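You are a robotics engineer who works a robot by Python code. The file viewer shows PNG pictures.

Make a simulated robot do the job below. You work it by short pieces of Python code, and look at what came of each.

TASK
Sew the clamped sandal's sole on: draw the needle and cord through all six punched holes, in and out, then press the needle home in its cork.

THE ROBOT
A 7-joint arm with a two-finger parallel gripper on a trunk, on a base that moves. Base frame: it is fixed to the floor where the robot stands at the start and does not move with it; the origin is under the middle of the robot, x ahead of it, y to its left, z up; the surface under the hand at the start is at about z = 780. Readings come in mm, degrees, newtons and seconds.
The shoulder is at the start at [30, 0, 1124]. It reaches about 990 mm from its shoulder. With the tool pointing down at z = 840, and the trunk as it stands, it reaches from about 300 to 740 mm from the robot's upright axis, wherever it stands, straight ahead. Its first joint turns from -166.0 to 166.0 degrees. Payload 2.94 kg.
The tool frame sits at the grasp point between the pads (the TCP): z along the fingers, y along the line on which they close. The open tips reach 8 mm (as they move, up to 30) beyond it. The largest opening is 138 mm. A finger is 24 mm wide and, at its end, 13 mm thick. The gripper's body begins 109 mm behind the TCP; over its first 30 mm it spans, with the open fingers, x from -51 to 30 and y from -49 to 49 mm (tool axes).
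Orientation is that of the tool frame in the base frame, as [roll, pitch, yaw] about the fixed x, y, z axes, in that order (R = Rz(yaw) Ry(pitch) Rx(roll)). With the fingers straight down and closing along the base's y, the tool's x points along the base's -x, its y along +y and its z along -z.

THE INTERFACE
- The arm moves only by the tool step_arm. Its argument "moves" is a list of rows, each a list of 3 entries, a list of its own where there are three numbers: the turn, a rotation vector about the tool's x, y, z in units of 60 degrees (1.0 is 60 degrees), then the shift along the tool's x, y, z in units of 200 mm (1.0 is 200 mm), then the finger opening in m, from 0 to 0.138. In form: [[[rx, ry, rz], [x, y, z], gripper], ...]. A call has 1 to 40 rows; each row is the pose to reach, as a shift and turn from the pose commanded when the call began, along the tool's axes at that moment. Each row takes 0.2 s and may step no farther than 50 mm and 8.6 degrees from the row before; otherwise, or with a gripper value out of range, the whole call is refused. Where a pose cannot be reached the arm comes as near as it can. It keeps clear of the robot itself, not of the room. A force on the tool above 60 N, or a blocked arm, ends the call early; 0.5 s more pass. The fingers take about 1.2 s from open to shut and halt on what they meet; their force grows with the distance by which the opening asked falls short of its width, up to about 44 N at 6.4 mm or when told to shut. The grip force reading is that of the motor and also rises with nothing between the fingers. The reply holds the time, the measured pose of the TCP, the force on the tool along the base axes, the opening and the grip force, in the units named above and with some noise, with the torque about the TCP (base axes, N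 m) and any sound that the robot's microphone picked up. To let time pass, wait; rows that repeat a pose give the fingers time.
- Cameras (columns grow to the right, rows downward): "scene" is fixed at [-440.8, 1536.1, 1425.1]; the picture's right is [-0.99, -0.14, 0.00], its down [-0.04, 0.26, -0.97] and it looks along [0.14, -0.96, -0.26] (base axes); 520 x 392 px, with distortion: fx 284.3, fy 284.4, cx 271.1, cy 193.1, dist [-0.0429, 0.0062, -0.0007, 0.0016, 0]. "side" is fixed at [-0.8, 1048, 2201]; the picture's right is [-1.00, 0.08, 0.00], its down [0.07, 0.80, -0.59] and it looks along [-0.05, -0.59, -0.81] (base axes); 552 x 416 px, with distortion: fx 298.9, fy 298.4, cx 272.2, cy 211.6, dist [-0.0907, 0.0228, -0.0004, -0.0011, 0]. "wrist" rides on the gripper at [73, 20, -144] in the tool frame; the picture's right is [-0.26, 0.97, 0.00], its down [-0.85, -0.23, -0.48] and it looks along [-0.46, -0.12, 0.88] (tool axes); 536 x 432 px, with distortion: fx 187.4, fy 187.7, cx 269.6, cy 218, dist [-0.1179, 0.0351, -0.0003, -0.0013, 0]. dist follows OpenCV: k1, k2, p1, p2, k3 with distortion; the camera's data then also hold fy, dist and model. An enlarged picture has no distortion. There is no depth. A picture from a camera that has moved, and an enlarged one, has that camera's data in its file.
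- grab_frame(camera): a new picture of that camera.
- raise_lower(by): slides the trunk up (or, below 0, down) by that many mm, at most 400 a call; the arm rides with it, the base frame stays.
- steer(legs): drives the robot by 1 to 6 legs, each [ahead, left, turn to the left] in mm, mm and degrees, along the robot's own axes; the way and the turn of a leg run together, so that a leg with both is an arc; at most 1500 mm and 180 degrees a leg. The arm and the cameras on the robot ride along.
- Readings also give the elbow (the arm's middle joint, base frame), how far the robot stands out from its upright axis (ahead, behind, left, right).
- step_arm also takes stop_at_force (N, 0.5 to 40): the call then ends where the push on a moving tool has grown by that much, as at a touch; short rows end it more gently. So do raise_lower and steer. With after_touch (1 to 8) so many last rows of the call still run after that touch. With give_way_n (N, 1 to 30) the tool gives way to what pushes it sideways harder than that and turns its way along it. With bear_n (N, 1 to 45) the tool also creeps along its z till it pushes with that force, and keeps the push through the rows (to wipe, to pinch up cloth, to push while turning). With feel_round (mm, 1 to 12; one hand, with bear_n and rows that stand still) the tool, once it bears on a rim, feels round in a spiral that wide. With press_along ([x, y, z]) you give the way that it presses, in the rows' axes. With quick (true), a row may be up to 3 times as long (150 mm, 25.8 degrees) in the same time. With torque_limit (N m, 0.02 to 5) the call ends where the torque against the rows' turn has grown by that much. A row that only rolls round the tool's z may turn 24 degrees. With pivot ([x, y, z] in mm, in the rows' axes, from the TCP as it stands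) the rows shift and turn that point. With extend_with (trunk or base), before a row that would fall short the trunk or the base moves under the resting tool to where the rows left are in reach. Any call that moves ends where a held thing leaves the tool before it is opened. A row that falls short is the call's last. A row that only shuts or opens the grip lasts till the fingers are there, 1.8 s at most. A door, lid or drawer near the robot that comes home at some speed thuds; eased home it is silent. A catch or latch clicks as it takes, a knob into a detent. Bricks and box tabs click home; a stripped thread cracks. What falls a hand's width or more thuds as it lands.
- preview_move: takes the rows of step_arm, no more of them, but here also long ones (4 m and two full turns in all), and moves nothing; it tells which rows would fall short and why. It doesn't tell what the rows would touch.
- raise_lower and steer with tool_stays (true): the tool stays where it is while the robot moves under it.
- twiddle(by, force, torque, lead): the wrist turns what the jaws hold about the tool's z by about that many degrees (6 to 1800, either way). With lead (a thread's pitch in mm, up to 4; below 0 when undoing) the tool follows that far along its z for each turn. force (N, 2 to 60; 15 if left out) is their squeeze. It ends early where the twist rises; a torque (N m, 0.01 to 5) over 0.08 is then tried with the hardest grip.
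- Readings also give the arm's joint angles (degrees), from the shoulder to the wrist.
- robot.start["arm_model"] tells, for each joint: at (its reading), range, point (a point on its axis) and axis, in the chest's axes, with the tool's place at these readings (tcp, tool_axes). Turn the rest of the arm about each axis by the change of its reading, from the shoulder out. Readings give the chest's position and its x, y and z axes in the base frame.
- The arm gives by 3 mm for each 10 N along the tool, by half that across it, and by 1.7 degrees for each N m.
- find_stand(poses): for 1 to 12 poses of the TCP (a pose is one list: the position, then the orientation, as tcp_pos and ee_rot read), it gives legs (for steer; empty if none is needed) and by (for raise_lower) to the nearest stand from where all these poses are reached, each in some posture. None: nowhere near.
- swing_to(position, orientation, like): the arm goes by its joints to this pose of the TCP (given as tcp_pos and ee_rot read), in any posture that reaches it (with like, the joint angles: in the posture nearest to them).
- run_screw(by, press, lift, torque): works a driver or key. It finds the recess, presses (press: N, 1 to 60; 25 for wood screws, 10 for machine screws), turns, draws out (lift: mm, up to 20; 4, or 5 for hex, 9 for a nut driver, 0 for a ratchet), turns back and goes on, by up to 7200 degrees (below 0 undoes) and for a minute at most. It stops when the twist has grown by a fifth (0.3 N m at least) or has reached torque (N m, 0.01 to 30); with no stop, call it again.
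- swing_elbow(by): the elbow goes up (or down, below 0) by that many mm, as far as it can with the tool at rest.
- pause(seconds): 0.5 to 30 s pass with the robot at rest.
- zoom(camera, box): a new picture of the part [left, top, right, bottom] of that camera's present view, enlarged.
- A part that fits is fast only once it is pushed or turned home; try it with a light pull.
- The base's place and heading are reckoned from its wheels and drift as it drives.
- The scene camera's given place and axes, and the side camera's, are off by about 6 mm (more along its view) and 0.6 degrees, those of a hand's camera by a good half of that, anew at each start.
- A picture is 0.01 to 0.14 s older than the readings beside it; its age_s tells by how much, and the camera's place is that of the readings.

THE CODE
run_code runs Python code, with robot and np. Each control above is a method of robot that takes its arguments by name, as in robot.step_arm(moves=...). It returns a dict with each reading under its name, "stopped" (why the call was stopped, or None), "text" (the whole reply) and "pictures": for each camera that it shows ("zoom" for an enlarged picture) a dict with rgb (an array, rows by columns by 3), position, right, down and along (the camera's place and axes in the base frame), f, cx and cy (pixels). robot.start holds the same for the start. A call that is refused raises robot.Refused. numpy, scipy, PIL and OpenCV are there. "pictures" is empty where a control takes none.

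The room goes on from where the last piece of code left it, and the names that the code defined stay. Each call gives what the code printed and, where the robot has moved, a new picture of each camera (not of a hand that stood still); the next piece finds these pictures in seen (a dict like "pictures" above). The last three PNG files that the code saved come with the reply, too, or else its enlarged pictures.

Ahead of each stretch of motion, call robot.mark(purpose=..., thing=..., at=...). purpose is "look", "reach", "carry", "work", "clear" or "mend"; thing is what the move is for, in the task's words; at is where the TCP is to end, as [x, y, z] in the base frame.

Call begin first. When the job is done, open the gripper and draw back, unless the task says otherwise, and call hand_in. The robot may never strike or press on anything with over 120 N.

Request:
begin()

```text
The code runs in /workdir/runs/start0.
t: 0.0
tcp_pos: [370.4, 175.1, 1220.2]
ee_rot: [-179.9, -0.1, -180.0]
ft_force: [0.6, -0.5, -0.3]
torque: [0.01, -0.04, -0.02]
grip_width: 138.0
grip_force: 0.1
joint angles: [-47.9, -0.5, -20.5, 94.6, -0.2, 85.8, 27.4]
elbow: [57.4, 11.9, 1486.1]
trunk travel left (down, up): [-344.0, 110.0]
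robot x, y, heading: [-0.1, -0.3, -0.1]
stands out: [421.0, 283.0, 283.0, 283.0]
chest position: [-0.4, 1.1, 1123.2]
chest axes: [[1.0, 0.0, 0.0], [0.0, 1.0, 0.0], [0.0, 0.0, 1.0]]
at 0 s; pictures: scene, wrist, side
```

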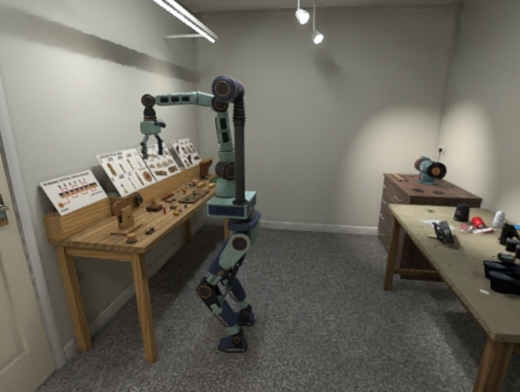

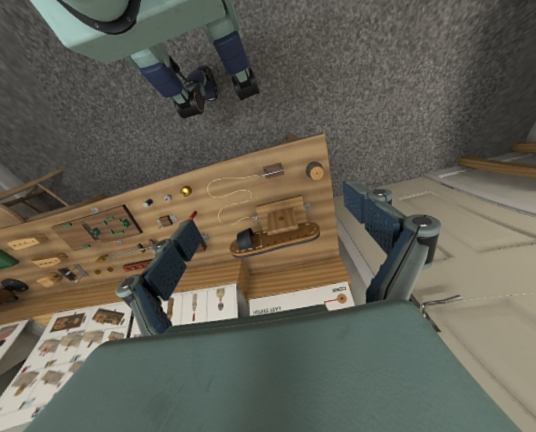

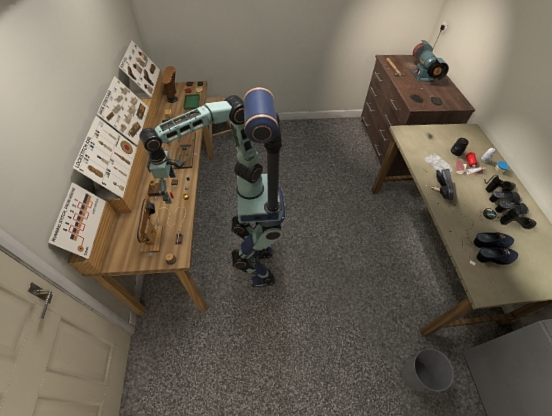

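```python
from PIL import Image
import cv2, json
print({k:v for k,v in robot.start.items() if k!='pictures'})
def sv(p,name,scale=1):
    im=Image.fromarray(np.asarray(p['rgb']).astype(np.uint8))
    if scale!=1: im=im.resize((int(im.width*scale),int(im.height*scale)),Image.LANCZOS)
    im.save(name)
z1=robot.zoom(camera='wrist',box=[200,150,340,262])['pictures']['zoom']
z2=robot.zoom(camera='side',box=[115,185,225,275])['pictures']['zoom']
z3=robot.zoom(camera='scene',box=[85,175,185,255])['pictures']['zoom']
for z in (z1,z2,z3): print({k:(v if k!='rgb' else v.shape) for k,v in z.items()})
```

```text
{'stopped': None, 'text': 't: 0.0\ntcp_pos: [370.4, 175.1, 1220.2]\nee_rot: [-179.9, -0.1, -180.0]\nft_force: [0.6, -0.5, -0.3]\ntorque: [0.01, -0.04, -0.02]\ngrip_width: 138.0\ngrip_force: 0.1\njoint angles: [-47.9, -0.5, -20.5, 94.6, -0.2, 85.8, 27.4]\nelbow: [57.4, 11.9, 1486.1]\ntrunk travel left (down, up): [-344.0, 110.0]\nrobot x, y, heading: [-0.1, -0.3, -0.1]\nstands out: [421.0, 283.0, 283.0, 283.0]\nchest position: [-0.4, 1.1, 1123.2]\nchest axes: [[1.0, 0.0, 0.0], [0.0, 1.0, 0.0], [0.0, 0.0, 1.0]]', 't': 0.0, 'tcp_pos': [370.4, 175.1, 1220.2], 'ee_rot': [-179.9, -0.1, -180.0], 'ft_force': [0.6, -0.5, -0.3], 'torque': [0.01, -0.04, -0.02], 'grip_width': 138.0, 'grip_force': 0.1, 'joint angles': [-47.9, -0.5, -20.5, 94.6, -0.2, 85.8, 27.4], 'elbow': [57.4, 11.9, 1486.1], 'trunk travel left (down, up)': [-344.0, 110.0], 'robot x, y, heading': [-0.1, -0.3, -0.1], 'stands out': [421.0, 283.0, 283.0, 283.0], 'chest position': [-0.4, 1.1, 1123.2], 'chest axes': [[1.0, 0.0, 0.0], [0.0, 1.0, 0.0], [0.0, 0.0, 1.0]], 'arm_model': {'at': [-47.88, -0.51, -20.5, 94.65, -0.19, 85.84, 27.39], 'range': [[-164.0, 164.0], [-84.0, 118.0], [-147.0, 147.0], [2.0, 147.0], [-164.0, 164.0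], [-115.0, 115.0], [-172.0, 172.0]], 'point': [[30.0, 0.0, -140.0], [30.0, 0.0, 0.0], [29.4, -0.7, 108.0], [58.2, 13.4, 360.3], [159.7, 65.8, 386.2], [370.4, 175.0, 368.9], [370.4, 175.0, 298.9]], 'axis': [[0.0, 0.0, -1.0], [-0.7418, 0.6706, 0.0], [-0.006, -0.0066, 1.0], [-0.4599, 0.888, 0.0031], [0.8855, 0.4589, -0.0727], [-0.4601, 0.8879, -0.0002], [0.0, -0.0002, -1.0]], 'slides': [False, False, False, False, False, False, False], 'tcp': [370.4, 174.9, 96.9], 'tool_axes': [[-1.0, 0.0, 0.0], [0.0, 1.0, -0.0002], [0.0, -0.0002, -1.0]]}}
{'position': array([ 297.2,  194.5, 1364.3]), 'right': array([0.2609, 0.9654, 0.0011]), 'down': array([ 0.8494, -0.2301,  0.475 ]), 'along': array([ 0.4588, -0.1229, -0.88  ]), 'f': 695.4, 'cx': 265.8, 'cy': 263.5, 'age_s': 0.041, 'rgb': (434, 536, 3)}
{'position': array([-8.000e-01,  1.048e+03,  2.201e+03]), 'right': array([-0.9967,  0.0817,  0.    ]), 'down': array([ 0.066 ,  0.8044, -0.5904]), 'along': array([-0.0483, -0.5885, -0.8071]), 'f': 1347.7, 'cx': 746.4, 'cy': 122.8, 'age_s': 0.091, 'rgb': (417, 552, 3)}
{'position': array([-440.8, 1536.1, 1425.1]), 'right': array([-0.9897, -0.1433,  0.    ]), 'down': array([-0.0373,  0.2576, -0.9655]), 'along': array([ 0.1384, -0.9556, -0.2603]), 'f': 1361.5, 'cx': 923.7, 'cy': 87.9, 'age_s': 0.086, 'rgb': (392, 520, 3)}
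at 0 s; pictures: 002_zoom.png, 003_zoom.png, 004_zoom.png
```

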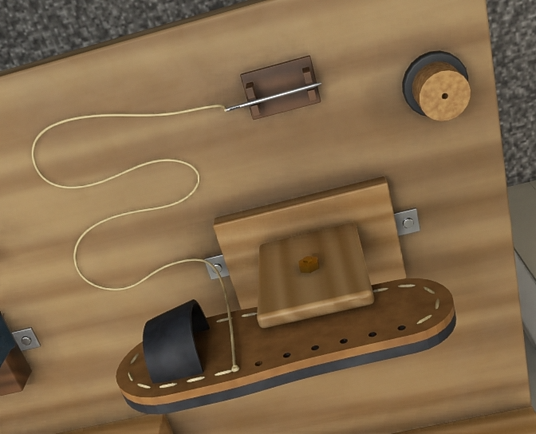

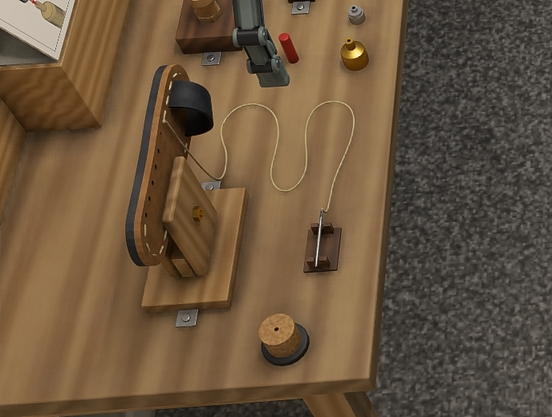

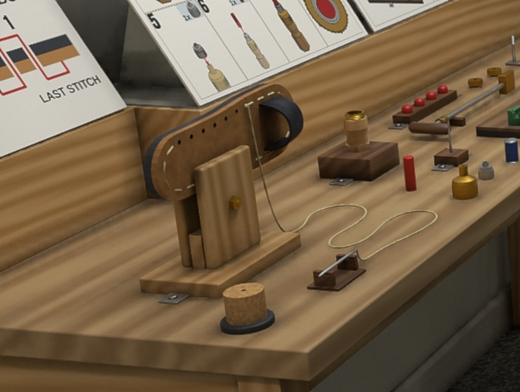

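```python
z4=robot.zoom(camera='scene',box=[35,160,115,220])['pictures']['zoom']
z5=robot.zoom(camera='side',box=[40,180,120,260])['pictures']['zoom']
z6=robot.zoom(camera='wrist',box=[240,270,370,330])['pictures']['zoom']
```

```text
at 0 s; pictures: 005_zoom.png, 006_zoom.png, 007_zoom.png
```

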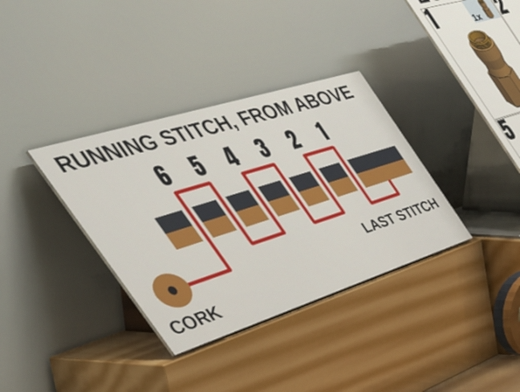

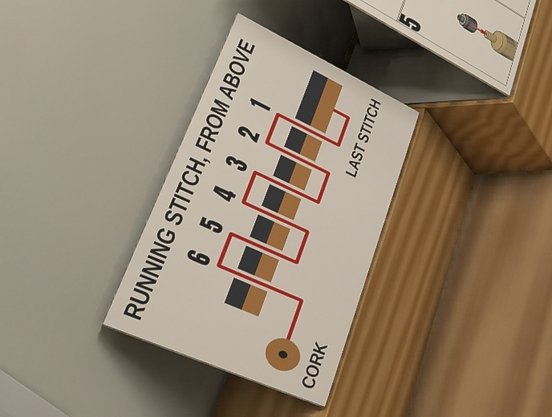

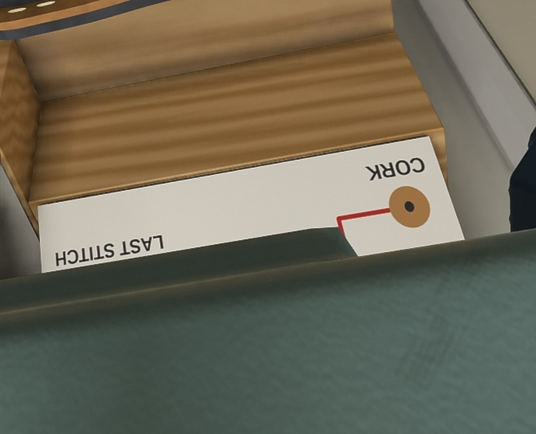

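```python
w_needle=robot.zoom(camera='wrist',box=[250,153,295,189])['pictures']['zoom']
w_holes=robot.zoom(camera='wrist',box=[250,215,320,270])['pictures']['zoom']
w_cork=robot.zoom(camera='wrist',box=[293,153,338,189])['pictures']['zoom']
```

```text
at 0 s; pictures: 008_zoom.png, 009_zoom.png, 010_zoom.png
```

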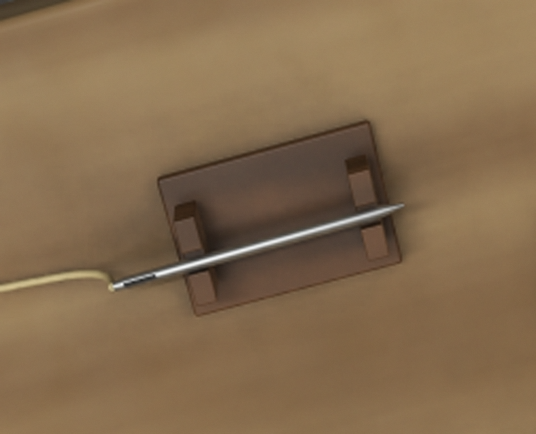

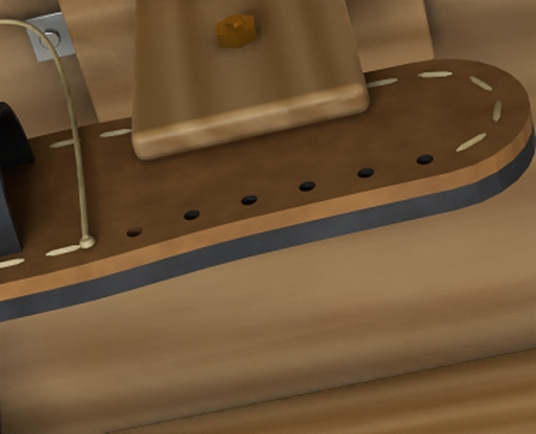

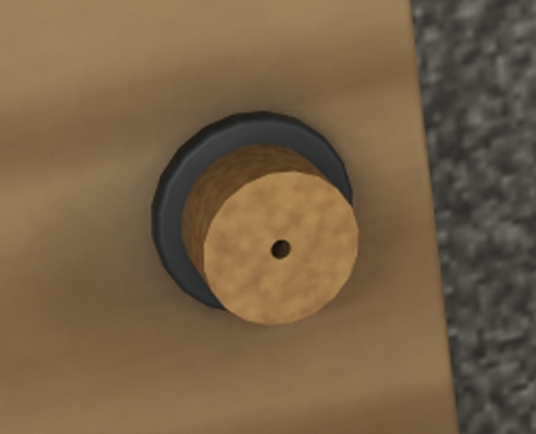

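```python
sc_holes=robot.zoom(camera='scene',box=[108,188,152,221])['pictures']['zoom']
sc_nc=robot.zoom(camera='scene',box=[120,215,164,248])['pictures']['zoom']
sd_all=robot.zoom(camera='side',box=[132,193,200,270])['pictures']['zoom']
```

```text
at 0 s; pictures: 011_zoom.png, 012_zoom.png, 013_zoom.png
```

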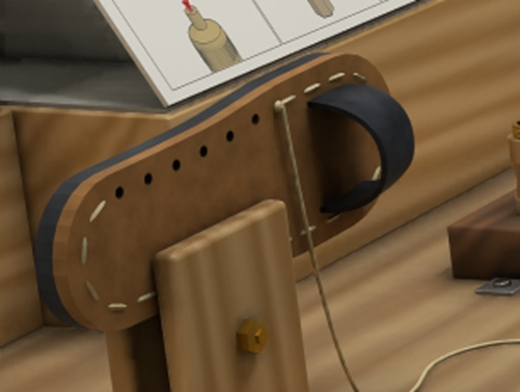

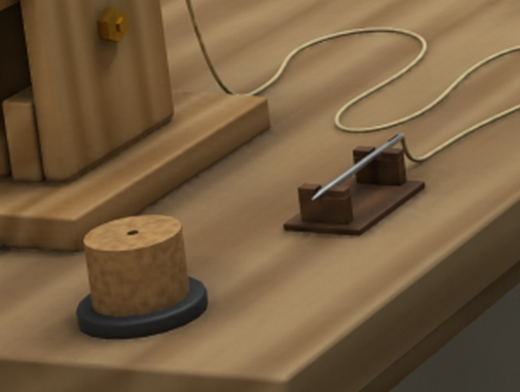

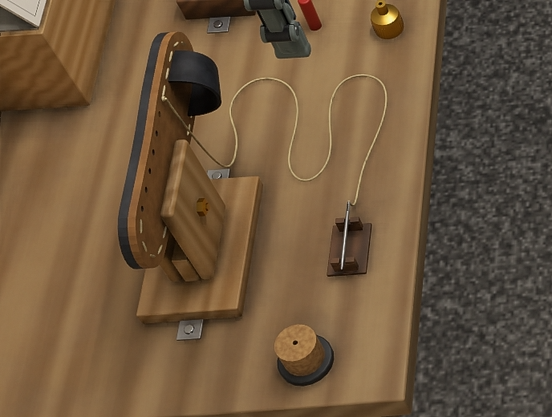

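```python
sd_nc=robot.zoom(camera='side',box=[150,226,204,267])['pictures']['zoom']
sd_holes=robot.zoom(camera='side',box=[120,196,184,244])['pictures']['zoom']
```

```text
at 0 s; pictures: 014_zoom.png, 015_zoom.png
```

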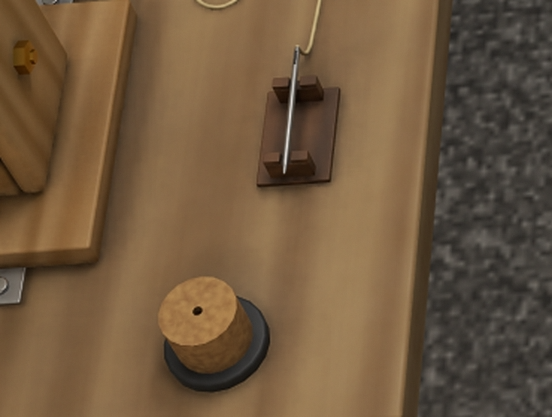

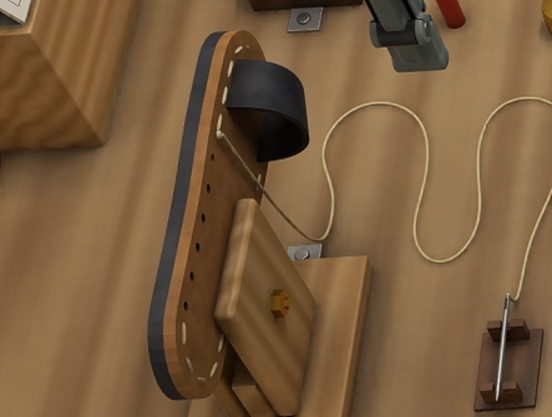

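```python
np.set_printoptions(precision=2,suppress=True,linewidth=160)
from scipy.spatial.transform import Rotation as Rot, Slerp
from scipy.optimize import least_squares
def ray(p,u,v):
    x=(u-p['cx'])/p['f']; y=(v-p['cy'])/p.get('fy',p['f'])
    if p.get('dist') is not None:
        K=np.array([[p['f'],0,p['cx']],[0,p.get('fy',p['f']),p['cy']],[0,0,1]])
        x,y=cv2.undistortPoints(np.array([[[u,v]]],float),K,np.array(p['dist'],float))[0,0]
    d=np.array(p['right'])*x+np.array(p['down'])*y+np.array(p['along'])
    return np.array(p['position'],float),d/np.linalg.norm(d)
def proj(p,X):
    d=np.array(X,float)-p['position']
    x=d@p['right']/(d@p['along']); y=d@p['down']/(d@p['along'])
    if p.get('dist') is not None:
        k1,k2,p1,p2,k3=p['dist']; r2=x*x+y*y; s=1+k1*r2+k2*r2*r2
        x,y=x*s+2*p1*x*y+p2*(r2+2*x*x), y*s+p1*(r2+2*y*y)+2*p2*x*y
    return np.array([p['cx']+p['f']*x,p['cy']+p.get('fy',p['f'])*y])
def tri(obs):
    A=np.zeros((3,3));b=np.zeros(3);rs=[]
    for p,u,v in obs:
        o,d=ray(p,u,v);M=np.eye(3)-np.outer(d,d);A+=M;b+=M@o;rs.append((o,M))
    X=np.linalg.solve(A,b)
    return X,np.array([np.linalg.norm(M@(X-o)) for o,M in rs])
def onplane(p,u,v,P0,n):
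    o,d=ray(p,u,v);n=np.array(n,float)
    return o+d*((np.array(P0)-o)@n)/(d@n)
def onz(p,u,v,z): return onplane(p,u,v,[0,0,z],[0,0,1])
def darkc(p,u,v,r=10,frac=0.5):
    g=np.asarray(p['rgb']).astype(float)[:,:,0]
    u0,v0=int(round(u)),int(round(v))
    w=g[v0-r:v0+r+1,u0-r:u0+r+1]
    bg=np.median(np.r_[w[0],w[-1],w[:,0],w[:,-1]]);mn=w.min()
    wt=np.clip((bg-w)/(bg-mn)-0.25,0,0.4)
    yy,xx=np.mgrid[-r:r+1,-r:r+1]
    return u0+(wt*xx).sum()/wt.sum(), v0+(wt*yy).sum()/wt.sum()
hw=[(134,232),(192,215),(249,200),(307,186),(366,173),(425,159)]
hs=[(255,119),(230,135),(204,151),(176,165),(148,179),(119,192)]
hd=[(212,160),(208,188),(203,217),(197,247),(192,276),(186,305)]
feat={}
for i in range(6):
    feat['h%d'%(i+1)]=[(w_holes,*darkc(w_holes,*hw[i],12)),(sc_holes,*darkc(sc_holes,*hs[i],9)),(sd_holes,*darkc(sd_holes,*hd[i],6))]
feat['knot']=[(w_holes,87,242),(sc_holes,280,104),(sd_holes,220,135)]
feat['tip']=[(w_needle,405,205.5),(sc_nc,312,199),(sd_nc,284,176)]
feat['eye']=[(w_needle,113,287),(sc_nc,402,136),(sd_nc,297,47)]
feat['cork']=[(w_cork,280.5,249),(sc_nc,133,232),(sd_nc,197,311)]
feat['bolt']=[(w_holes,236,31),(sc_holes,256,336),(sd_holes,284,303)]
for k,o in feat.items(): print(k,*tri(o))
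```

```text
h1 [581.29 116.62 975.87] [6.44 6.81 0.56]
h2 [581.34 137.26 972.71] [6.49 6.88 0.41]
h3 [581.69 157.54 970.8 ] [6.43 6.9  0.51]
h4 [581.97 177.81 969.71] [6.36 6.94 0.63]
h5 [582.29 198.12 968.86] [6.3  6.99 0.75]
h6 [582.54 218.48 968.25] [6.23 7.   0.85]
knot [577.92 101.52 979.2 ] [6.23 6.47 0.55]
tip [443.23 205.37 812.91] [4.24 5.48 1.92]
eye [443.7  125.12 814.4 ] [3.78 5.12 1.36]
cork [473.2  294.47 831.82] [4.69 5.93 1.63]
bolt [564.06 161.83 878.91] [4.54 6.42 2.01]
at 0 s; pictures: none, as the robot has not moved
```

```python
def Rof(r): return Rot.from_euler('xyz',r['ee_rot'],degrees=True).as_matrix()
for p in (z1,z6,w_needle,w_holes,w_cork): p['cam']='wrist'; p['view']=0
for p in (z3,z4,sc_holes,sc_nc): p['cam']='scene'
for p in (z2,z5,sd_all,sd_nc,sd_holes): p['cam']='side'
CAL={'wrist':np.zeros(6),'scene':np.zeros(6),'side':np.zeros(6)}
VOFF={}
def cor(p,cal=None,voff=None):
    cal=CAL if cal is None else cal; voff=VOFF if voff is None else voff
    c=cal[p['cam']].copy()
    if p['cam']=='wrist' and p.get('view') in voff: c=c+voff[p['view']]
    M=np.c_[p['right'],p['down'],p['along']]
    M2=M@Rot.from_rotvec(np.radians(c[3:])).as_matrix()
    q={k:p[k] for k in ('f','cx','cy','fy','dist','rgb') if k in p}
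    q.update(position=np.array(p['position'])+M@c[:3],right=M2[:,0],down=M2[:,1],along=M2[:,2])
    return q
def ctri(obs): return tri([(cor(p),u,v) for p,u,v in obs])
PTS={}
def BA(verbose=True):
    names=[k for k in feat if len(feat[k])>=2]
    views=sorted({p['view'] for k in names for p,u,v in feat[k] if p['cam']=='wrist'})
    cams=['wrist','scene','side']
    x0=np.r_[np.concatenate([CAL[c] for c in cams]),np.zeros(6*len(views)),np.concatenate([ctri(feat[k])[0] for k in names])]
    def unpack(x):
        cal={c:x[6*i:6*i+6] for i,c in enumerate(cams)}
        vo={v:x[18+6*i:24+6*i] for i,v in enumerate(views)}
        return cal,vo,x[18+6*len(views):].reshape(-1,3)
    def res(x):
        cal,vo,P=unpack(x);r=[];cache={}
        for k,X in zip(names,P):
            for p,u,v in feat[k]:
                if id(p) not in cache: cache[id(p)]=cor(p,cal,vo)
                s=0.6 if (k[0]=='h' or k=='cork') else 1.5
                r+=list((proj(cache[id(p)],X)-[u,v])/s)
        r+=list(cal['wrist']/[2.5,2.5,3.5,.3,.3,.3])
        for c in ('scene','side'): r+=list(cal[c]/[5,5,8,.5,.5,.5])
        for v in views: r+=list(vo[v]/[.2,.2,.2,.05,.05,.05])
        return np.array(r)
    s=least_squares(res,x0,loss='soft_l1',f_scale=2)
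    cal,vo,P=unpack(s.x);CAL.update(cal);VOFF.update(vo)
    C=np.linalg.inv(s.jac.T@s.jac);sd=np.sqrt(np.diag(C))
    for i,k in enumerate(names):
        PTS[k]=P[i]
        if verbose: print(k,P[i],'+-',sd[18+6*len(views)+3*i:][:3],'res',np.array([np.linalg.norm(proj(cor(p),P[i])-[u,v]) for p,u,v in feat[k]]))
    print('cost',s.cost,{c:CAL[c] for c in cams},'sd wrist',sd[:6])
feat['scrA']=[(z1,408,221),(z2,186,318),(z3,174,297)]
feat['scrB']=[(w_holes,50,37),(sd_holes,302,253)]
BA()
```

```text
h1 [585.16 111.01 962.08] +- [4.51 3.74 4.71] res [0.12 0.17 0.37]
h2 [584.91 132.2  959.32] +- [4.45 3.67 4.67] res [0.2  0.19 0.12]
h3 [584.96 153.04 957.84] +- [4.4  3.61 4.63] res [0.11 0.12 0.21]
h4 [584.96 173.87 957.17] +- [4.35 3.55 4.59] res [0.03 0.04 0.08]
h5 [585.01 194.68 956.73] +- [4.31 3.51 4.55] res [0.04 0.05 0.01]
h6 [585.   215.5  956.51] +- [4.26 3.47 4.52] res [0.13 0.16 0.1 ]
knot [582.2   95.03 965.13] +- [4.58 3.83 4.8 ] res [0.83 0.68 1.82]
tip [444.67 201.78 798.11] +- [4.12 3.75 4.92] res [0.37 0.57 1.26]
eye [445.63 119.83 797.99] +- [4.2  3.95 5.07] res [0.31 0.43 0.89]
cork [474.21 292.81 819.13] +- [4.07 3.61 4.72] res [0.07 0.07 0.05]
bolt [567.59 157.3  864.55] +- [4.53 3.88 5.  ] res [2.5  0.92 2.74]
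scrA [592.86 250.06 783.82] +- [4.8  4.07 5.48] res [0.61 0.75 0.08]
scrB [591.1   67.18 788.48] +- [5.23 4.71 6.58] res [1.03 1.46]
cost 6.614765755789237 {'wrist': array([ 0.21,  0.15, -0.43, -0.1 , -0.08, -0.06]), 'scene': array([ 0.9 ,  1.34,  0.6 , -0.36,  0.22, -0.15]), 'side': array([-0.66, -0.75,  0.47, -0.18,  0.07,  0.02])} sd wrist [2.45 2.4  3.31 0.27 0.27 0.2 ]
at 0 s; pictures: none, as the robot has not moved
```

```python
Z=cor(z1)
cord=[(226,109),(215,106),(180,110),(140,114),(100,116),(65,121),(42,135),(33,157),(40,177),(60,186),(85,186),(115,177),(145,165),(170,160),(192,166),(199,180),(190,196),(165,207),(130,213),(100,222),(80,240),(75,260),(85,280),(105,289),(130,285),(160,270),(185,261),(205,260),(218,265)]
C=np.array([onz(Z,u,v,782) for u,v in cord])
L=np.linalg.norm(np.diff(C,axis=0),axis=1).sum()
print(C[[0,1,7,15,21,-1]],L,L+np.linalg.norm(C[-1]-PTS['knot'])+10)
N=cor(w_needle)
for nm,(u,v,z) in dict(tip=(405,205.5,798),eye=(113,287,798),s1a=(175,222,802),s1b=(196,217,802),s1c=(195,305,802),s1d=(216,300,802),s2a=(347,174,802),s2b=(369,168,802),s2c=(366,260,802),s2d=(388,254,802),b1=(158,179,784),b2=(369,121,784),b3=(401,262,784),b4=(197,316,784)).items():
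    print(nm,onz(N,u,v,z))
print('support top', ctri([(w_needle,388,254),(sc_nc,299,189),(sd_nc,263,163)]))
print('base corner', ctri([(w_needle,401,262),(sc_nc,284,224),(sd_nc,257,184)]))
H=cor(w_holes)
for u,v,u2,v2 in [(140,250,144,284),(255,219,258,252),(430,178,434,212)]:
    a=onplane(H,u,v,[585,0,0],[1,0,0]); print('top edge',a,'back',onz(H,u2,v2,a[2]))
print('jaw top',ctri([(w_holes,137,150),(sc_holes,282,203),(sd_holes,256,201)]),ctri([(w_holes,368,98),(sc_holes,166,256),(sd_holes,233,319)]))
Z6=cor(z6)
print('riser foot',onz(Z6,40,100,780),onz(Z6,394,33,780))
a=onz(Z6,394,33,780)
print('riser top',onplane(Z6,30,201,a,[1,0,0]),onplane(Z6,443,128,a,[1,0,0]))
print('bench edge',onz(Z,0,75,780),onz(Z,250,5,780),onz(Z,488,5,780),onz(Z,525,380,780))
print('poster',ctri([(z4,174,354),(z5,326,405),(z6,430,136)]),ctri([(z4,472,240),(z5,418,109),(z6,39,206)]),ctri([(z4,28,150),(z5,103,325)]),ctri([(z4,359,71),(z5,238,14)]))
print('strap',ctri([(sc_holes,413,140),(sd_holes,309,135)]), onplane(Z,205,330,[585,0,0],[1,0,0]))
print('sole ends',onplane(Z,117,380,[585,0,0],[1,0,0]),onplane(Z,453,300,[585,0,0],[1,0,0]))
print('clamp base',ctri([(z1,388,182),(z2,229,304),(z3,209,286)]),ctri([(z2,142,305),(z3,140,280)]),ctri([(z1,215,222),(z2,247,188),(z3,299,234)]))
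z7=robot.zoom(camera='side',box=[90,130,220,280])['pictures']['zoom'];z7['cam']='side'
z8=robot.zoom(camera='scene',box=[125,85,185,165])['pictures']['zoom'];z8['cam']='scene'
z9=robot.zoom(camera='wrist',box=[100,160,270,297])['pictures']['zoom'];z9['cam']='wrist';z9['view']=0
```

```text
[[448.92 118.35 782.  ]
 [444.01 110.07 782.  ]
 [445.79 -58.01 782.  ]
 [504.45  76.51 782.  ]
 [551.22 -62.09 782.  ]
 [591.79  67.62 782.  ]] 683.3670929445808 878.7881837860416
tip [444.75 201.75 798.  ]
eye [445.63 119.96 798.  ]
s1a [432.02 141.51 802.  ]
s1b [432.19 147.27 802.  ]
s1c [455.15 140.58 802.  ]
s1d [455.3  146.46 802.  ]
s2a [431.64 188.78 802.  ]
s2b [431.63 194.75 802.  ]
s2c [455.23 188.31 802.  ]
s2d [455.19 194.39 802.  ]
b1 [423.84 138.54 784.  ]
b2 [423.75 197.64 784.  ]
b3 [463.37 197.35 784.  ]
b4 [463.39 138.54 784.  ]
support top (array([455.85, 194.35, 799.81]), array([0.05, 0.05, 0.09]))
base corner (array([463.71, 197.23, 782.42]), array([0.16, 0.31, 0.46]))
top edge [585.   113.56 972.93] back [599.64 111.02 972.93]
top edge [585.   154.51 969.53] back [599.02 152.33 969.53]
top edge [585.   215.53 967.89] back [599.33 214.48 967.89]
jaw top (array([574.74, 114.33, 919.73]), array([3.33, 0.62, 2.77])) (array([574.55, 202.63, 921.07]), array([2.93, 0.6 , 3.25]))
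riser foot [841.84 -42.08 780.  ] [847.45 341.51 780.  ]
riser top [847.45 -41.31 904.61] [847.45 342.09 907.36]
bench edge [372.75 -55.68 780.  ] [373.86 160.65 780.  ] [423.21 343.54 780.  ] [808.64 338.72 780.  ]
poster (array([844.08, 328.12, 916.35]), array([1.41, 1.04, 0.43])) (array([846.93, -33.35, 913.48]), array([1.01, 3.07, 2.25])) (array([ 940.91,  331.06, 1090.9 ]), array([0.77, 0.77])) (array([ 941.69,  -28.16, 1089.85]), array([0.87, 0.87]))
strap (array([530.94,  78.66, 942.13]), array([7.27, 7.27])) [585.    66.49 901.96]
sole ends [585.     0.06 943.82] [585.   256.44 936.89]
clamp base (array([546.24, 241.22, 795.38]), array([3.13, 4.49, 6.81])) (array([643.9 , 234.54, 794.76]), array([0.81, 0.81])) (array([542.17,  81.08, 797.29]), array([0.87, 1.6 , 2.03]))
at 0 s; pictures: 016_zoom.png, 017_zoom.png, 018_zoom.png
```

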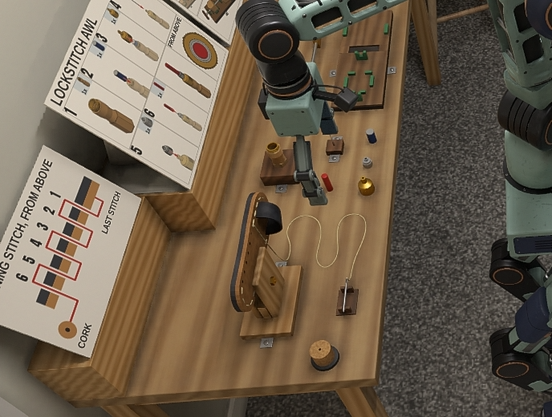

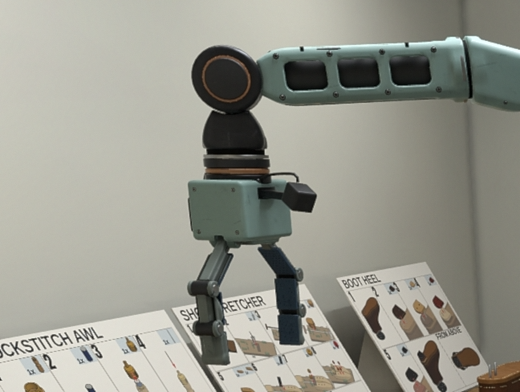

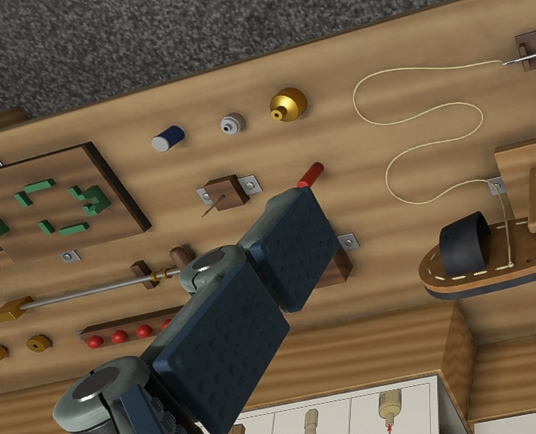

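```python
S0=robot.start['pictures']['scene'];S0['cam']='scene'
D0=robot.start['pictures']['side'];D0['cam']='side'
print({k:v for k,v in S0.items() if k!='rgb'})
print('wall foot',onz(cor(S0),100,325,0),onz(cor(S0),70,358,0),onz(cor(S0),300,230,0))
xw=onz(cor(S0),100,325,0)[0]
b=onplane(cor(S0),166,37,[xw,0,0],[1,0,0]);print('bracket at wall',b)
print('lamp',onz(cor(S0),203,36,b[2]),onz(cor(S0),214,41,b[2]-20),onz(cor(S0),160,0,b[2]-20))
def Rhp(heading,pitch=0,roll=0):
    # needle (tool -x) heading about z, raised by pitch; roll about the needle
    R0=np.array([[-1,0,0],[0,1,0],[0,0,-1.]])
    return Rot.from_euler('z',heading,degrees=True).as_matrix()@Rot.from_euler('y',-pitch,degrees=True).as_matrix()@Rot.from_euler('x',roll,degrees=True).as_matrix()@R0
CMD={'p':np.array(robot.start['tcp_pos']),'R':Rhp(0),'g':0.138}
def torows(poses):
    rows=[]
    for p,R,g in poses:
        rv=Rot.from_matrix(CMD['R'].T@R).as_rotvec()
        rows.append([[float(a) for a in np.degrees(rv)/60],[float(a) for a in CMD['R'].T@(np.array(p)-CMD['p'])/200],float(g)])
    return rows
def pv(poses):
    r=robot.preview_move(moves=torows([(p,R,0.02) for p,R in poses]));print(r['text']);return r
r=pv([([445,127,820],Rhp(90)),([500,111,985],Rhp(0)),([700,111,985],Rhp(0)),([720,100,1400],Rhp(0,60)),([700,50,1790],Rhp(0,115))])
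print(r.keys())
r=pv([([680,111,985],Rhp(0)),([680,132,1100],Rhp(90)),([680,132,985],Rhp(179)),([612,132,985],Rhp(179)),([510,132,985],Rhp(179))])
zz=robot.zoom(camera='scene',box=[100,0,260,120])
```

```text
{'position': array([-440.8, 1536.1, 1425.1]), 'right': array([-0.99, -0.14,  0.  ]), 'down': array([-0.04,  0.26, -0.97]), 'along': array([ 0.14, -0.96, -0.26]), 'f': 284.3, 'cx': 271.1, 'cy': 193.1, 'fy': 284.4, 'dist': array([-0.04,  0.01, -0.  ,  0.  ,  0.  ]), 'model': 'radial', 'age_s': 0.086, 'cam': 'scene'}
wall foot [981.57  85.25   0.  ] [962.77 375.91   0.  ] [ -338.34 -1864.85     0.  ]
bracket at wall [  981.57 -1275.25  2150.04]
lamp [  619.04 -1305.04  2150.04] [  551.22 -1422.12  2130.04] [ 541.07 -358.8  2130.04]
would fall short: row 3 (row 3: joint 1 at its end (1 is at the shoulder); short by 23.0 mm and 0.0 degrees; another posture of the arm reaches the last pose; with extend_with the robot looks for a place from which the rows are in reach)
dict_keys(['stopped', 'text', 'would fall short', 'pictures'])
would fall short: row 1, 2, 3 (row 1: joint 1 at its end (1 is at the shoulder); short by 5.0 mm and 0.0 degrees; another posture of the arm reaches the last pose; with extend_with the robot looks for a place from which the rows are in reach)
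at 0 s; pictures: scene, wrist, side, 021_zoom.png
```

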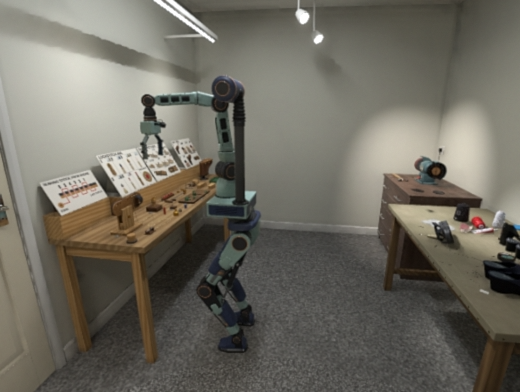

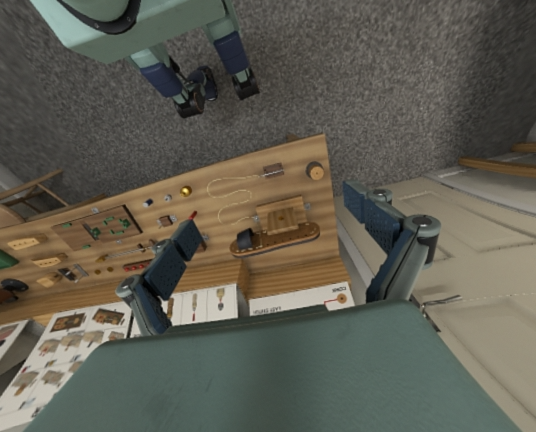

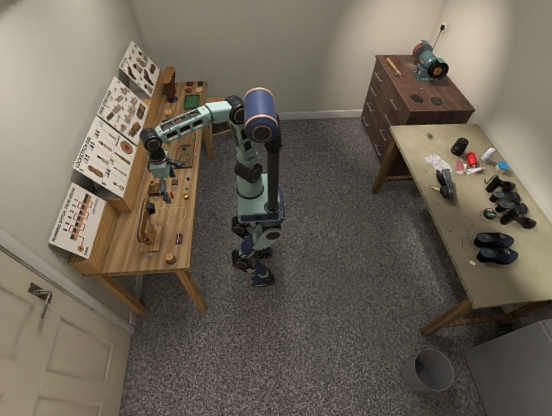

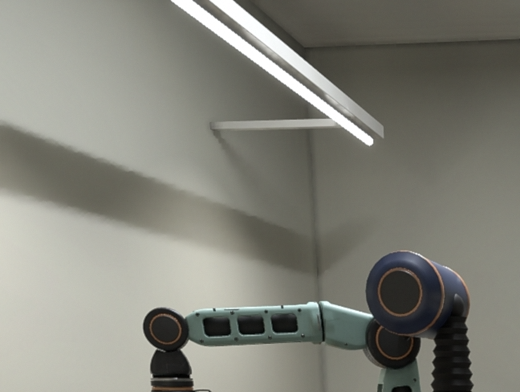

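```python
AM=robot.start['arm_model']
def FK(q,chest=(0,0,1123.2)):
    R=np.eye(3);t=np.zeros(3);pts=[]
    for i in range(7):
        a=np.array(AM['axis'][i]);a/=np.linalg.norm(a);c=np.array(AM['point'][i])
        pts.append(R@c+t+chest)
        Ri=Rot.from_rotvec(a*np.radians(q[i]-AM['at'][i])).as_matrix()
        t=t+R@(c-Ri@c);R=R@Ri
    return R@np.array(AM['tcp'])+t+chest,R@np.array(AM['tool_axes']).T,np.array(pts)
def IK(p,R,q0,chest=(0,0,1123.2),w=0.02):
    lo,hi=np.array(AM['range']).T
    def f(q):
        a,B,_=FK(q,chest)
        return np.r_[a-p,np.degrees(Rot.from_matrix(R.T@B).as_rotvec())*5,w*(q-q0)]
    s=least_squares(f,np.clip(q0,lo+.1,hi-.1),bounds=(lo,hi));return s.x,np.linalg.norm(s.fun[:6])
q=np.array(AM['at'])
for p,R in [([445,127,820],Rhp(90)),([500,111,985],Rhp(0)),([700,111,985],Rhp(0)),([680,132,985],Rhp(90)),([680,132,985],Rhp(179))]:
    q,e=IK(np.array(p),R,q);print(p,q,e)
pre=[([445,127,950],Rhp(90)),([445,127,820],Rhp(90)),([500,111,985],Rhp(0))]
for x in (620,660,680,700,715):
    print(x,end=' ');pv(pre+[([x,111,985],Rhp(0))])
for x in (620,660,680,700):
    print(x,end=' ');pv(pre+[([x,215,985],Rhp(0))])
print('dense');pv(pre+[([x,111,985],Rhp(0)) for x in range(520,730,10)])
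```

```text
[445, 127, 820] [ -4.63  38.3   14.82 115.84 -19.6   28.2  -56.22] 0.01949969460616897
[500, 111, 985] [-12.29  24.53   1.27 101.75  -0.65  53.73  13.82] 0.009764399181734036
[700, 111, 985] [-9.08 59.64  0.96 38.98 -0.84 81.38  9.7 ] 0.03576509928841434
[680, 132, 985] [ -4.61  55.81  17.    47.94 -14.32  77.84 -72.56] 0.008042561779896606
[680, 132, 985] [   0.84   57.88   31.45   47.91  -26.69   79.65 -156.66] 0.00933534889078832
620 every row is in reach
660 every row is in reach
680 every row is in reach
700 would fall short: row 4 (row 4: joint 1 at its end (1 is at the shoulder); short by 20.0 mm and 0.0 degrees; another posture of the arm reaches the last pose; with extend_with the robot looks for a place from which the rows are in reach)
715 would fall short: row 4 (row 4: joint 1 at its end (1 is at the shoulder); short by 38.0 mm and 0.0 degrees; another posture of the arm reaches the last pose; with extend_with the robot looks for a place from which the rows are in reach)
620 would fall short: row 4 (row 4: joint 1 at its end (1 is at the shoulder); short by 20.0 mm and 0.0 degrees; another posture of the arm reaches the last pose; with extend_with the robot looks for a place from which the rows are in reach)
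660 would fall short: row 4 (row 4: joint 1 at its end (1 is at the shoulder); short by 49.0 mm and 0.0 degrees; another posture of the arm reaches the last pose; with extend_with the robot looks for a place from which the rows are in reach)
680 would fall short: row 4 (row 4: joint 1 at its end (1 is at the shoulder); short by 63.0 mm and 0.0 degrees; another posture of the arm reaches the last pose; with extend_with the robot looks for a place from which the rows are in reach)
700 would fall short: row 4 (row 4: joint 1 at its end (1 is at the shoulder); short by 80.0 mm and 0.0 degrees; the last pose is in reach with the trunk moved by 50.0 mm; with extend_with the robot looks for a place from which the rows are in reach)
dense
would fall short: row 20, 21, 22, 23, 24 (row 20: joint 1 at its end (1 is at the shoulder); short by 4.0 mm and 0.0 degrees; another posture of the arm reaches the last pose; with extend_with the robot looks for a place from which the rows are in reach)
at 0 s; pictures: scene, wrist, side
```

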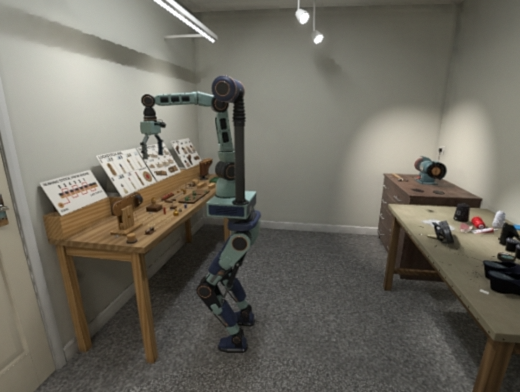

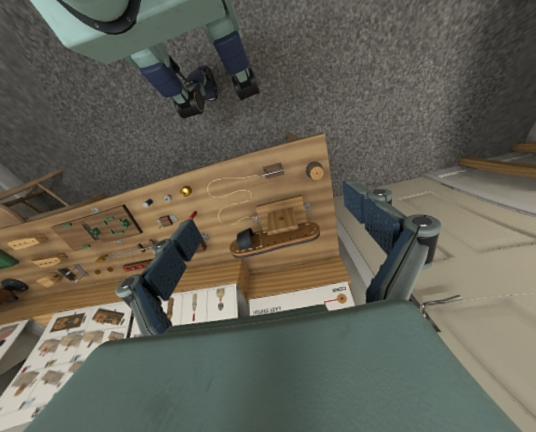

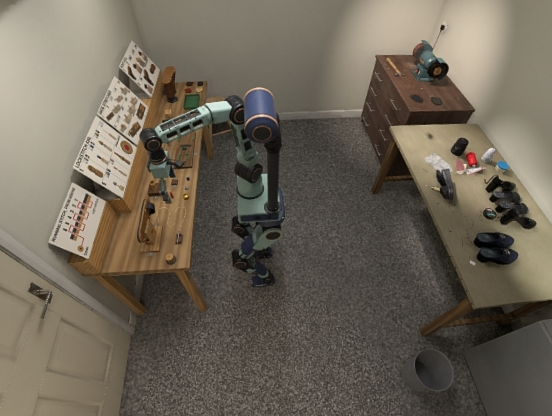

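```python
goal=np.array([445.5,127,1000.])
qg,e=IK(goal,Rhp(90),np.array([-17,15,0,105,0,55,-73.]));print(qg,e)
q0=np.array(AM['at'])
for s in np.linspace(0,1,6): print(FK(q0+(qg-q0)*s)[0])
def eul(R): return [float(a) for a in Rot.from_matrix(R).as_euler('xyz',degrees=True)]
robot.mark(purpose='reach',thing='needle',at=[445.5,127,821])
LAST=robot.swing_to(position=goal.tolist(),orientation=eul(Rhp(90)),like=qg.tolist())
print(LAST['text'])
CMD.update(p=goal,R=Rhp(90))
```

```text
[-17.    16.69   0.   110.87   0.    52.45 -73.01] 0.0008454713753029615
[ 370.4  174.9 1220.1]
[ 394.01  172.28 1177.68]
[ 414.08  165.07 1133.58]
[ 429.69  154.28 1088.65]
[ 440.24  141.15 1043.8 ]
[ 445.5  127.  1000. ]
t: 2.5
tcp_pos: [445.3, 126.7, 999.7]
ee_rot: [179.9, -0.1, -90.0]
ft_force: [-0.4, -0.5, 0.0]
torque: [0.01, 0.01, -0.01]
grip_width: 138.0
grip_force: 0.0
joint angles: [-16.1, 16.8, 0.9, 110.8, -0.3, 52.5, -72.9]
elbow: [161.5, 37.5, 1457.7]
trunk travel left (down, up): [-344.0, 110.0]
robot x, y, heading: [-0.1, -0.3, -0.1]
stands out: [539.0, 283.0, 283.0, 283.0]
chest position: [-0.3, 1.1, 1122.8]
chest axes: [[1.0, 0.0, -0.0001], [0.0, 1.0, 0.0], [0.0001, 0.0, 1.0]]
at 2 s; pictures: scene, wrist, side
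```

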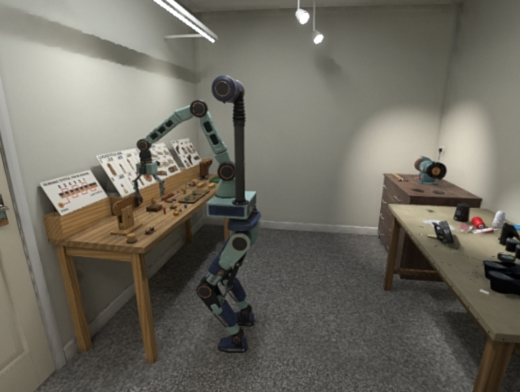

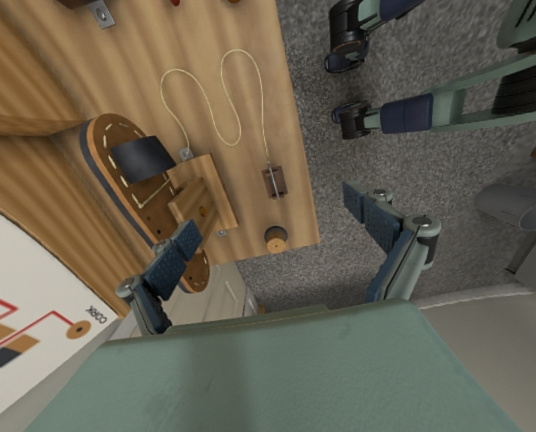

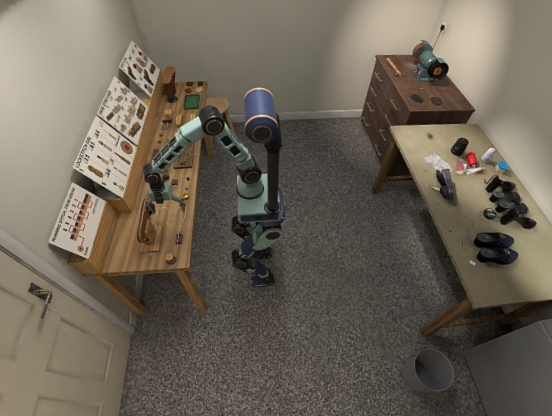

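```python
VIEW=1
def frame(cam):
    p=robot.grab_frame(camera=cam)['pictures'][cam];p['cam']=cam;p['view']=VIEW;return p
def zat(cam,X,w):
    f=frame(cam) if cam=='wrist' else (S0 if cam=='scene' else D0)
    u,v=proj(cor(f),X);H,W=f['rgb'].shape[:2];h=w*H/W
    l=int(round(np.clip(u-w/2,0,W-w)));t=int(round(np.clip(v-h/2,0,H-h-1)))
    r=robot.zoom(camera=cam,box=[l,t,l+int(w),t+int(round(h))])
    p=r['pictures']['zoom'];p['cam']=cam;p['view']=VIEW;p['r']={k:v for k,v in r.items() if k!='pictures'}
    return p
a1=zat('wrist',(PTS['tip']+PTS['eye'])/2,60)
a2=zat('wrist',PTS['cork'],50)
a3=zat('wrist',PTS['h1'],80)
for p,ks in ((a1,['tip','eye']),(a2,['cork']),(a3,['knot','h1','h2','h3'])):
    for k in ks: print(k,proj(cor(p),PTS[k]))
print(a1['r'])
```

```text
tip [309.57 386.85]
eye [210.75  30.62]
cork [265.84 212.48]
knot [231.6  145.11]
h1 [278.3  217.35]
h2 [348.62 301.51]
h3 [406.38 379.48]
{'stopped': None, 'text': '8.80 times; it has an f, cx and cy of its own', '8.80 times; it has an f, cx and cy of its own': ''}
at 2 s; pictures: 037_zoom.png, 039_zoom.png, 041_zoom.png
```

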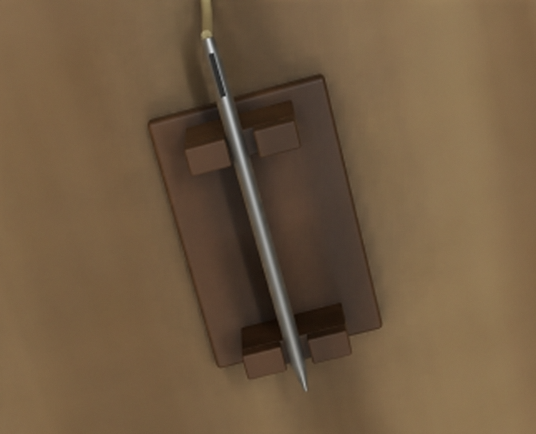

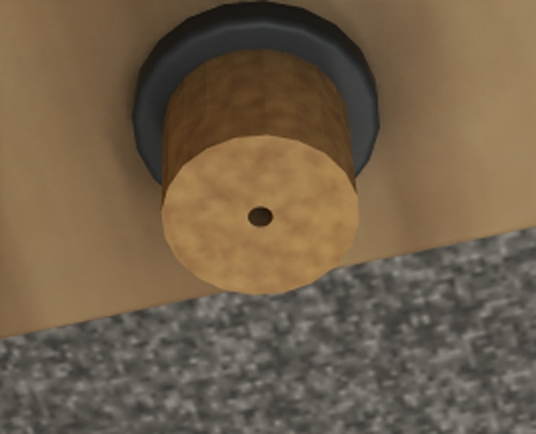

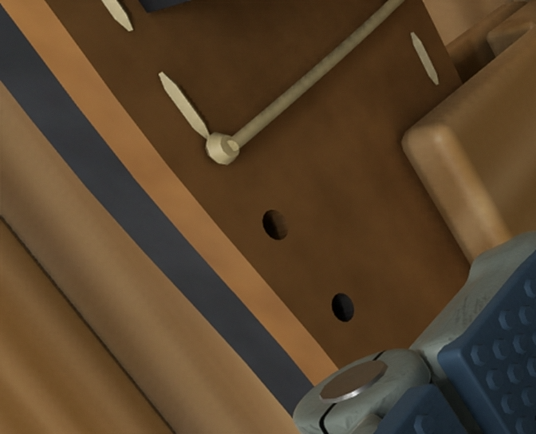

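```python
np.set_printoptions(precision=4)
for p in (a1,a2,a3): print(p['position'],p['along'],p['right'])
np.set_printoptions(precision=2)
feat['tip'].append((a1,306.5,392));feat['eye'].append((a1,208,38))
feat['eye'][0]=(w_needle,115,287)
feat['cork'].append((a2,260,216.5))
feat['knot'].append((a3,222.5,148.5));feat['h1'].append((a3,275,224.5));feat['h2'].append((a3,342.5,307))
feat['b1']=[(w_needle,158,179),(a1,323,76),(sd_nc,340,87)]
feat['b2']=[(w_needle,369,121),(a1,382,327),(sd_nc,331,180),(sc_nc,360,230)]
feat['b3']=[(w_needle,401,262),(a1,219,367),(sc_nc,284,224),(sd_nc,257,184)]
feat['b4']=[(w_needle,197,316),(a1,149,123)]
feat.pop('bolt',None)
BA()
pre=[([445,127,820],Rhp(90)),([500,111,985],Rhp(0))]
pv(pre+[([680,111,985],Rhp(0)),([700,100,1400],Rhp(0,60)),([680,50,1820],Rhp(0,110)),([680,100,1300],Rhp(0,50)),([670,132,985],Rhp(90)),([670,132,985],Rhp(180)),([510,132,985],Rhp(180))])
pv(pre+[([660,195,985],Rhp(0)),([700,150,1400],Rhp(0,60)),([680,100,1700],Rhp(0,100)),([680,150,1300],Rhp(0,50)),([670,215,985],Rhp(90)),([670,215,985],Rhp(180)),([510,215,985],Rhp(180))])
```

```text
[ 426.    53.1 1143.4] [ 0.1225  0.459  -0.8799] [-0.9654  0.2607  0.0015]
[ 426.    53.1 1143.4] [ 0.1225  0.459  -0.8799] [-0.9654  0.2607  0.0015]
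[ 426.    53.1 1143.4] [ 0.1225  0.459  -0.8799] [-0.9654  0.2607  0.0015]
h1 [584.77 112.37 963.77] +- [0.86 0.85 3.08] res [0.57 0.35 0.47 0.34]
h2 [584.93 133.19 960.86] +- [0.82 0.85 3.05] res [0.51 0.09 0.3  0.31]
h3 [584.83 154.08 959.36] +- [0.8  0.83 3.07] res [0.1  0.12 0.22]
h4 [584.82 174.86 958.67] +- [0.76 0.82 3.05] res [0.03 0.04 0.07]
h5 [584.87 195.62 958.2 ] +- [0.74 0.82 3.04] res [0.02 0.03 0.04]
h6 [584.86 216.4  957.95] +- [0.72 0.82 3.03] res [0.1  0.13 0.16]
knot [582.62  95.66 966.33] +- [0.99 0.87 3.14] res [0.84 1.12 2.39 0.57]
tip [444.74 202.61 800.  ] +- [0.73 0.64 3.16] res [1.09 0.18 1.5  0.57]
eye [445.72 121.23 800.12] +- [0.75 0.65 3.22] res [1.   1.   0.9  0.46]
cork [474.39 293.36 820.56] +- [0.76 0.63 3.07] res [0.26 0.14 0.24 0.11]
scrA [592.82 250.77 785.47] +- [1.52 1.4  3.73] res [0.64 0.8  0.04]
scrB [591.34  68.16 789.91] +- [1.79 1.61 4.77] res [0.95 1.35]
b1 [424.71 138.8  783.28] +- [0.75 0.66 3.3 ] res [0.78 0.36 0.93]
b2 [424.58 198.33 783.46] +- [0.73 0.65 3.17] res [0.37 0.9  1.43 0.12]
b3 [463.97 198.03 784.05] +- [0.72 0.65 3.2 ] res [0.3  0.2  0.41 0.55]
b4 [464.1  138.89 783.16] +- [0.77 0.7  3.51] res [1.15 0.88]
cost 8.655675507754243 {'wrist': array([ 1.28,  0.36, -0.84, -0.14, -0.08, -0.14]), 'scene': array([ 0.11,  2.05,  1.74, -0.3 ,  0.2 , -0.15]), 'side': array([-0.65, -1.19,  2.43, -0.21,  0.02,  0.03])} sd wrist [1.53 1.62 2.56 0.13 0.18 0.19]
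would fall short: row 5 (row 5: the arm is stretched; short by 21.0 mm and 2.0 degrees; another posture of the arm reaches the last pose; with extend_with the robot looks for a place from which the rows are in reach)
every row is in reach
at 2 s; pictures: scene, wrist, side
```

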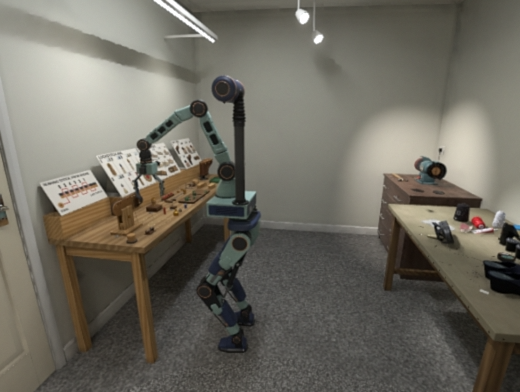

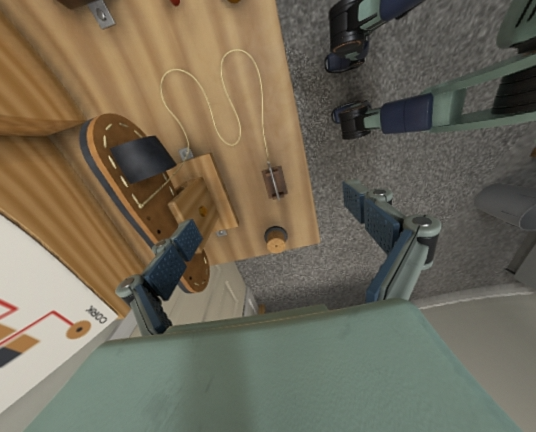

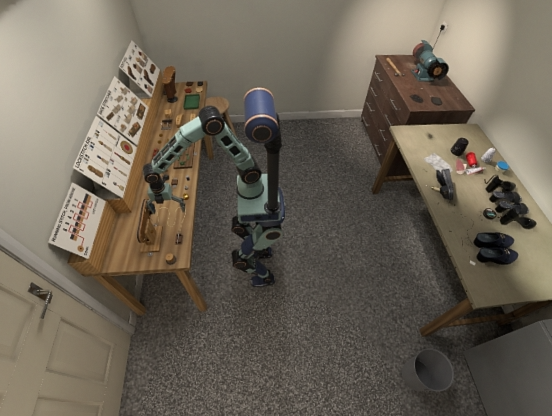

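```python
def sync(r):
    global LAST,VIEW
    LAST=r;VIEW+=1
    CMD['p']=np.array(r['tcp_pos']);CMD['R']=Rof(r)
def brief(r): print('t',r['t'],'pos',r['tcp_pos'],'rot',r['ee_rot'],'F',r['ft_force'],'T',r['torque'],'w',r['grip_width'],'gf',r['grip_force'],'stop:',r['stopped'],'\n  q',r['joint angles'],'chest',r['chest position'],[ (k,v) for k,v in r.items() if k not in robot.start and k!='pictures'])
def path(wps,v=40,w=7.5,blend=0.0,ramp=2,g=None):
    """rows through waypoints (p,R), eased at both ends, corners rounded by blend (rows)"""
    P=np.array([CMD['p']]+[np.array(a[0],float) for a in wps]);Rs=Rot.from_matrix([CMD['R']]+[a[1] for a in wps])
    vs=[a[2] if len(a)>2 else v for a in wps]
    d=[max(np.linalg.norm(P[i+1]-P[i])/vs[i],np.degrees((Rs[i].inv()*Rs[i+1]).magnitude())/w,1e-3) for i in range(len(wps))]
    s=np.r_[0,np.cumsum(d)];S=s[-1];sl=Slerp(s,Rs)
    n=1
    while True:
        k=np.arange(n);sp=np.minimum(1,np.minimum(k+1,n-k)/(ramp+1))
        if sp.sum()>=S: break
        n+=1
    ss=np.cumsum(sp)/sp.sum()*S;out=[]
    for x in ss:
        b=max(0,min(blend,x,S-x));xs=np.clip(x+np.linspace(-b,b,9),0,S)
        p=np.array([np.interp(xs,s,P[:,j]).mean() for j in range(3)])
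        out.append((p,sl(xs).mean().as_matrix(),CMD['g'] if g is None else g))
    return out
def run(poses,**kw):
    r=robot.step_arm(moves=torows(poses),**kw);CMD['g']=poses[-1][2];sync(r);brief(r);return r
nd=PTS['tip']-PTS['eye'];hd0=np.degrees(np.arctan2(nd[1],nd[0]));print(hd0,np.linalg.norm(nd))
robot.mark(purpose='reach',thing='needle',at=[445.6,127.5,823])
r=run(path([([445.6,127.5,860],Rhp(hd0))],v=30,g=0.020))
b1=zat('wrist',PTS['eye']+[0,20,0],110)
b2=zat('scene',PTS['eye']+[0,20,25],44)
b3=zat('side',PTS['eye']+[0,20,25],46)
```

```text
90.69287801962575 81.38343469192485
t 4.3 pos [443.6, 126.7, 858.4] rot [-180.0, 0.0, -89.5] F [0.6, -0.2, -0.4] T [0.02, 0.0, 0.0] w 20.0 gf 0.1 stop: None 
  q [-15.8, 32.0, 1.5, 116.2, -1.5, 31.8, -72.2] chest [-0.3, 1.1, 1122.8] [("joints allow a turn about the tool's z of", [300.0, -150.0])]
at 4 s; pictures: scene, wrist, side, 047_zoom.png, 048_zoom.png, 049_zoom.png
```

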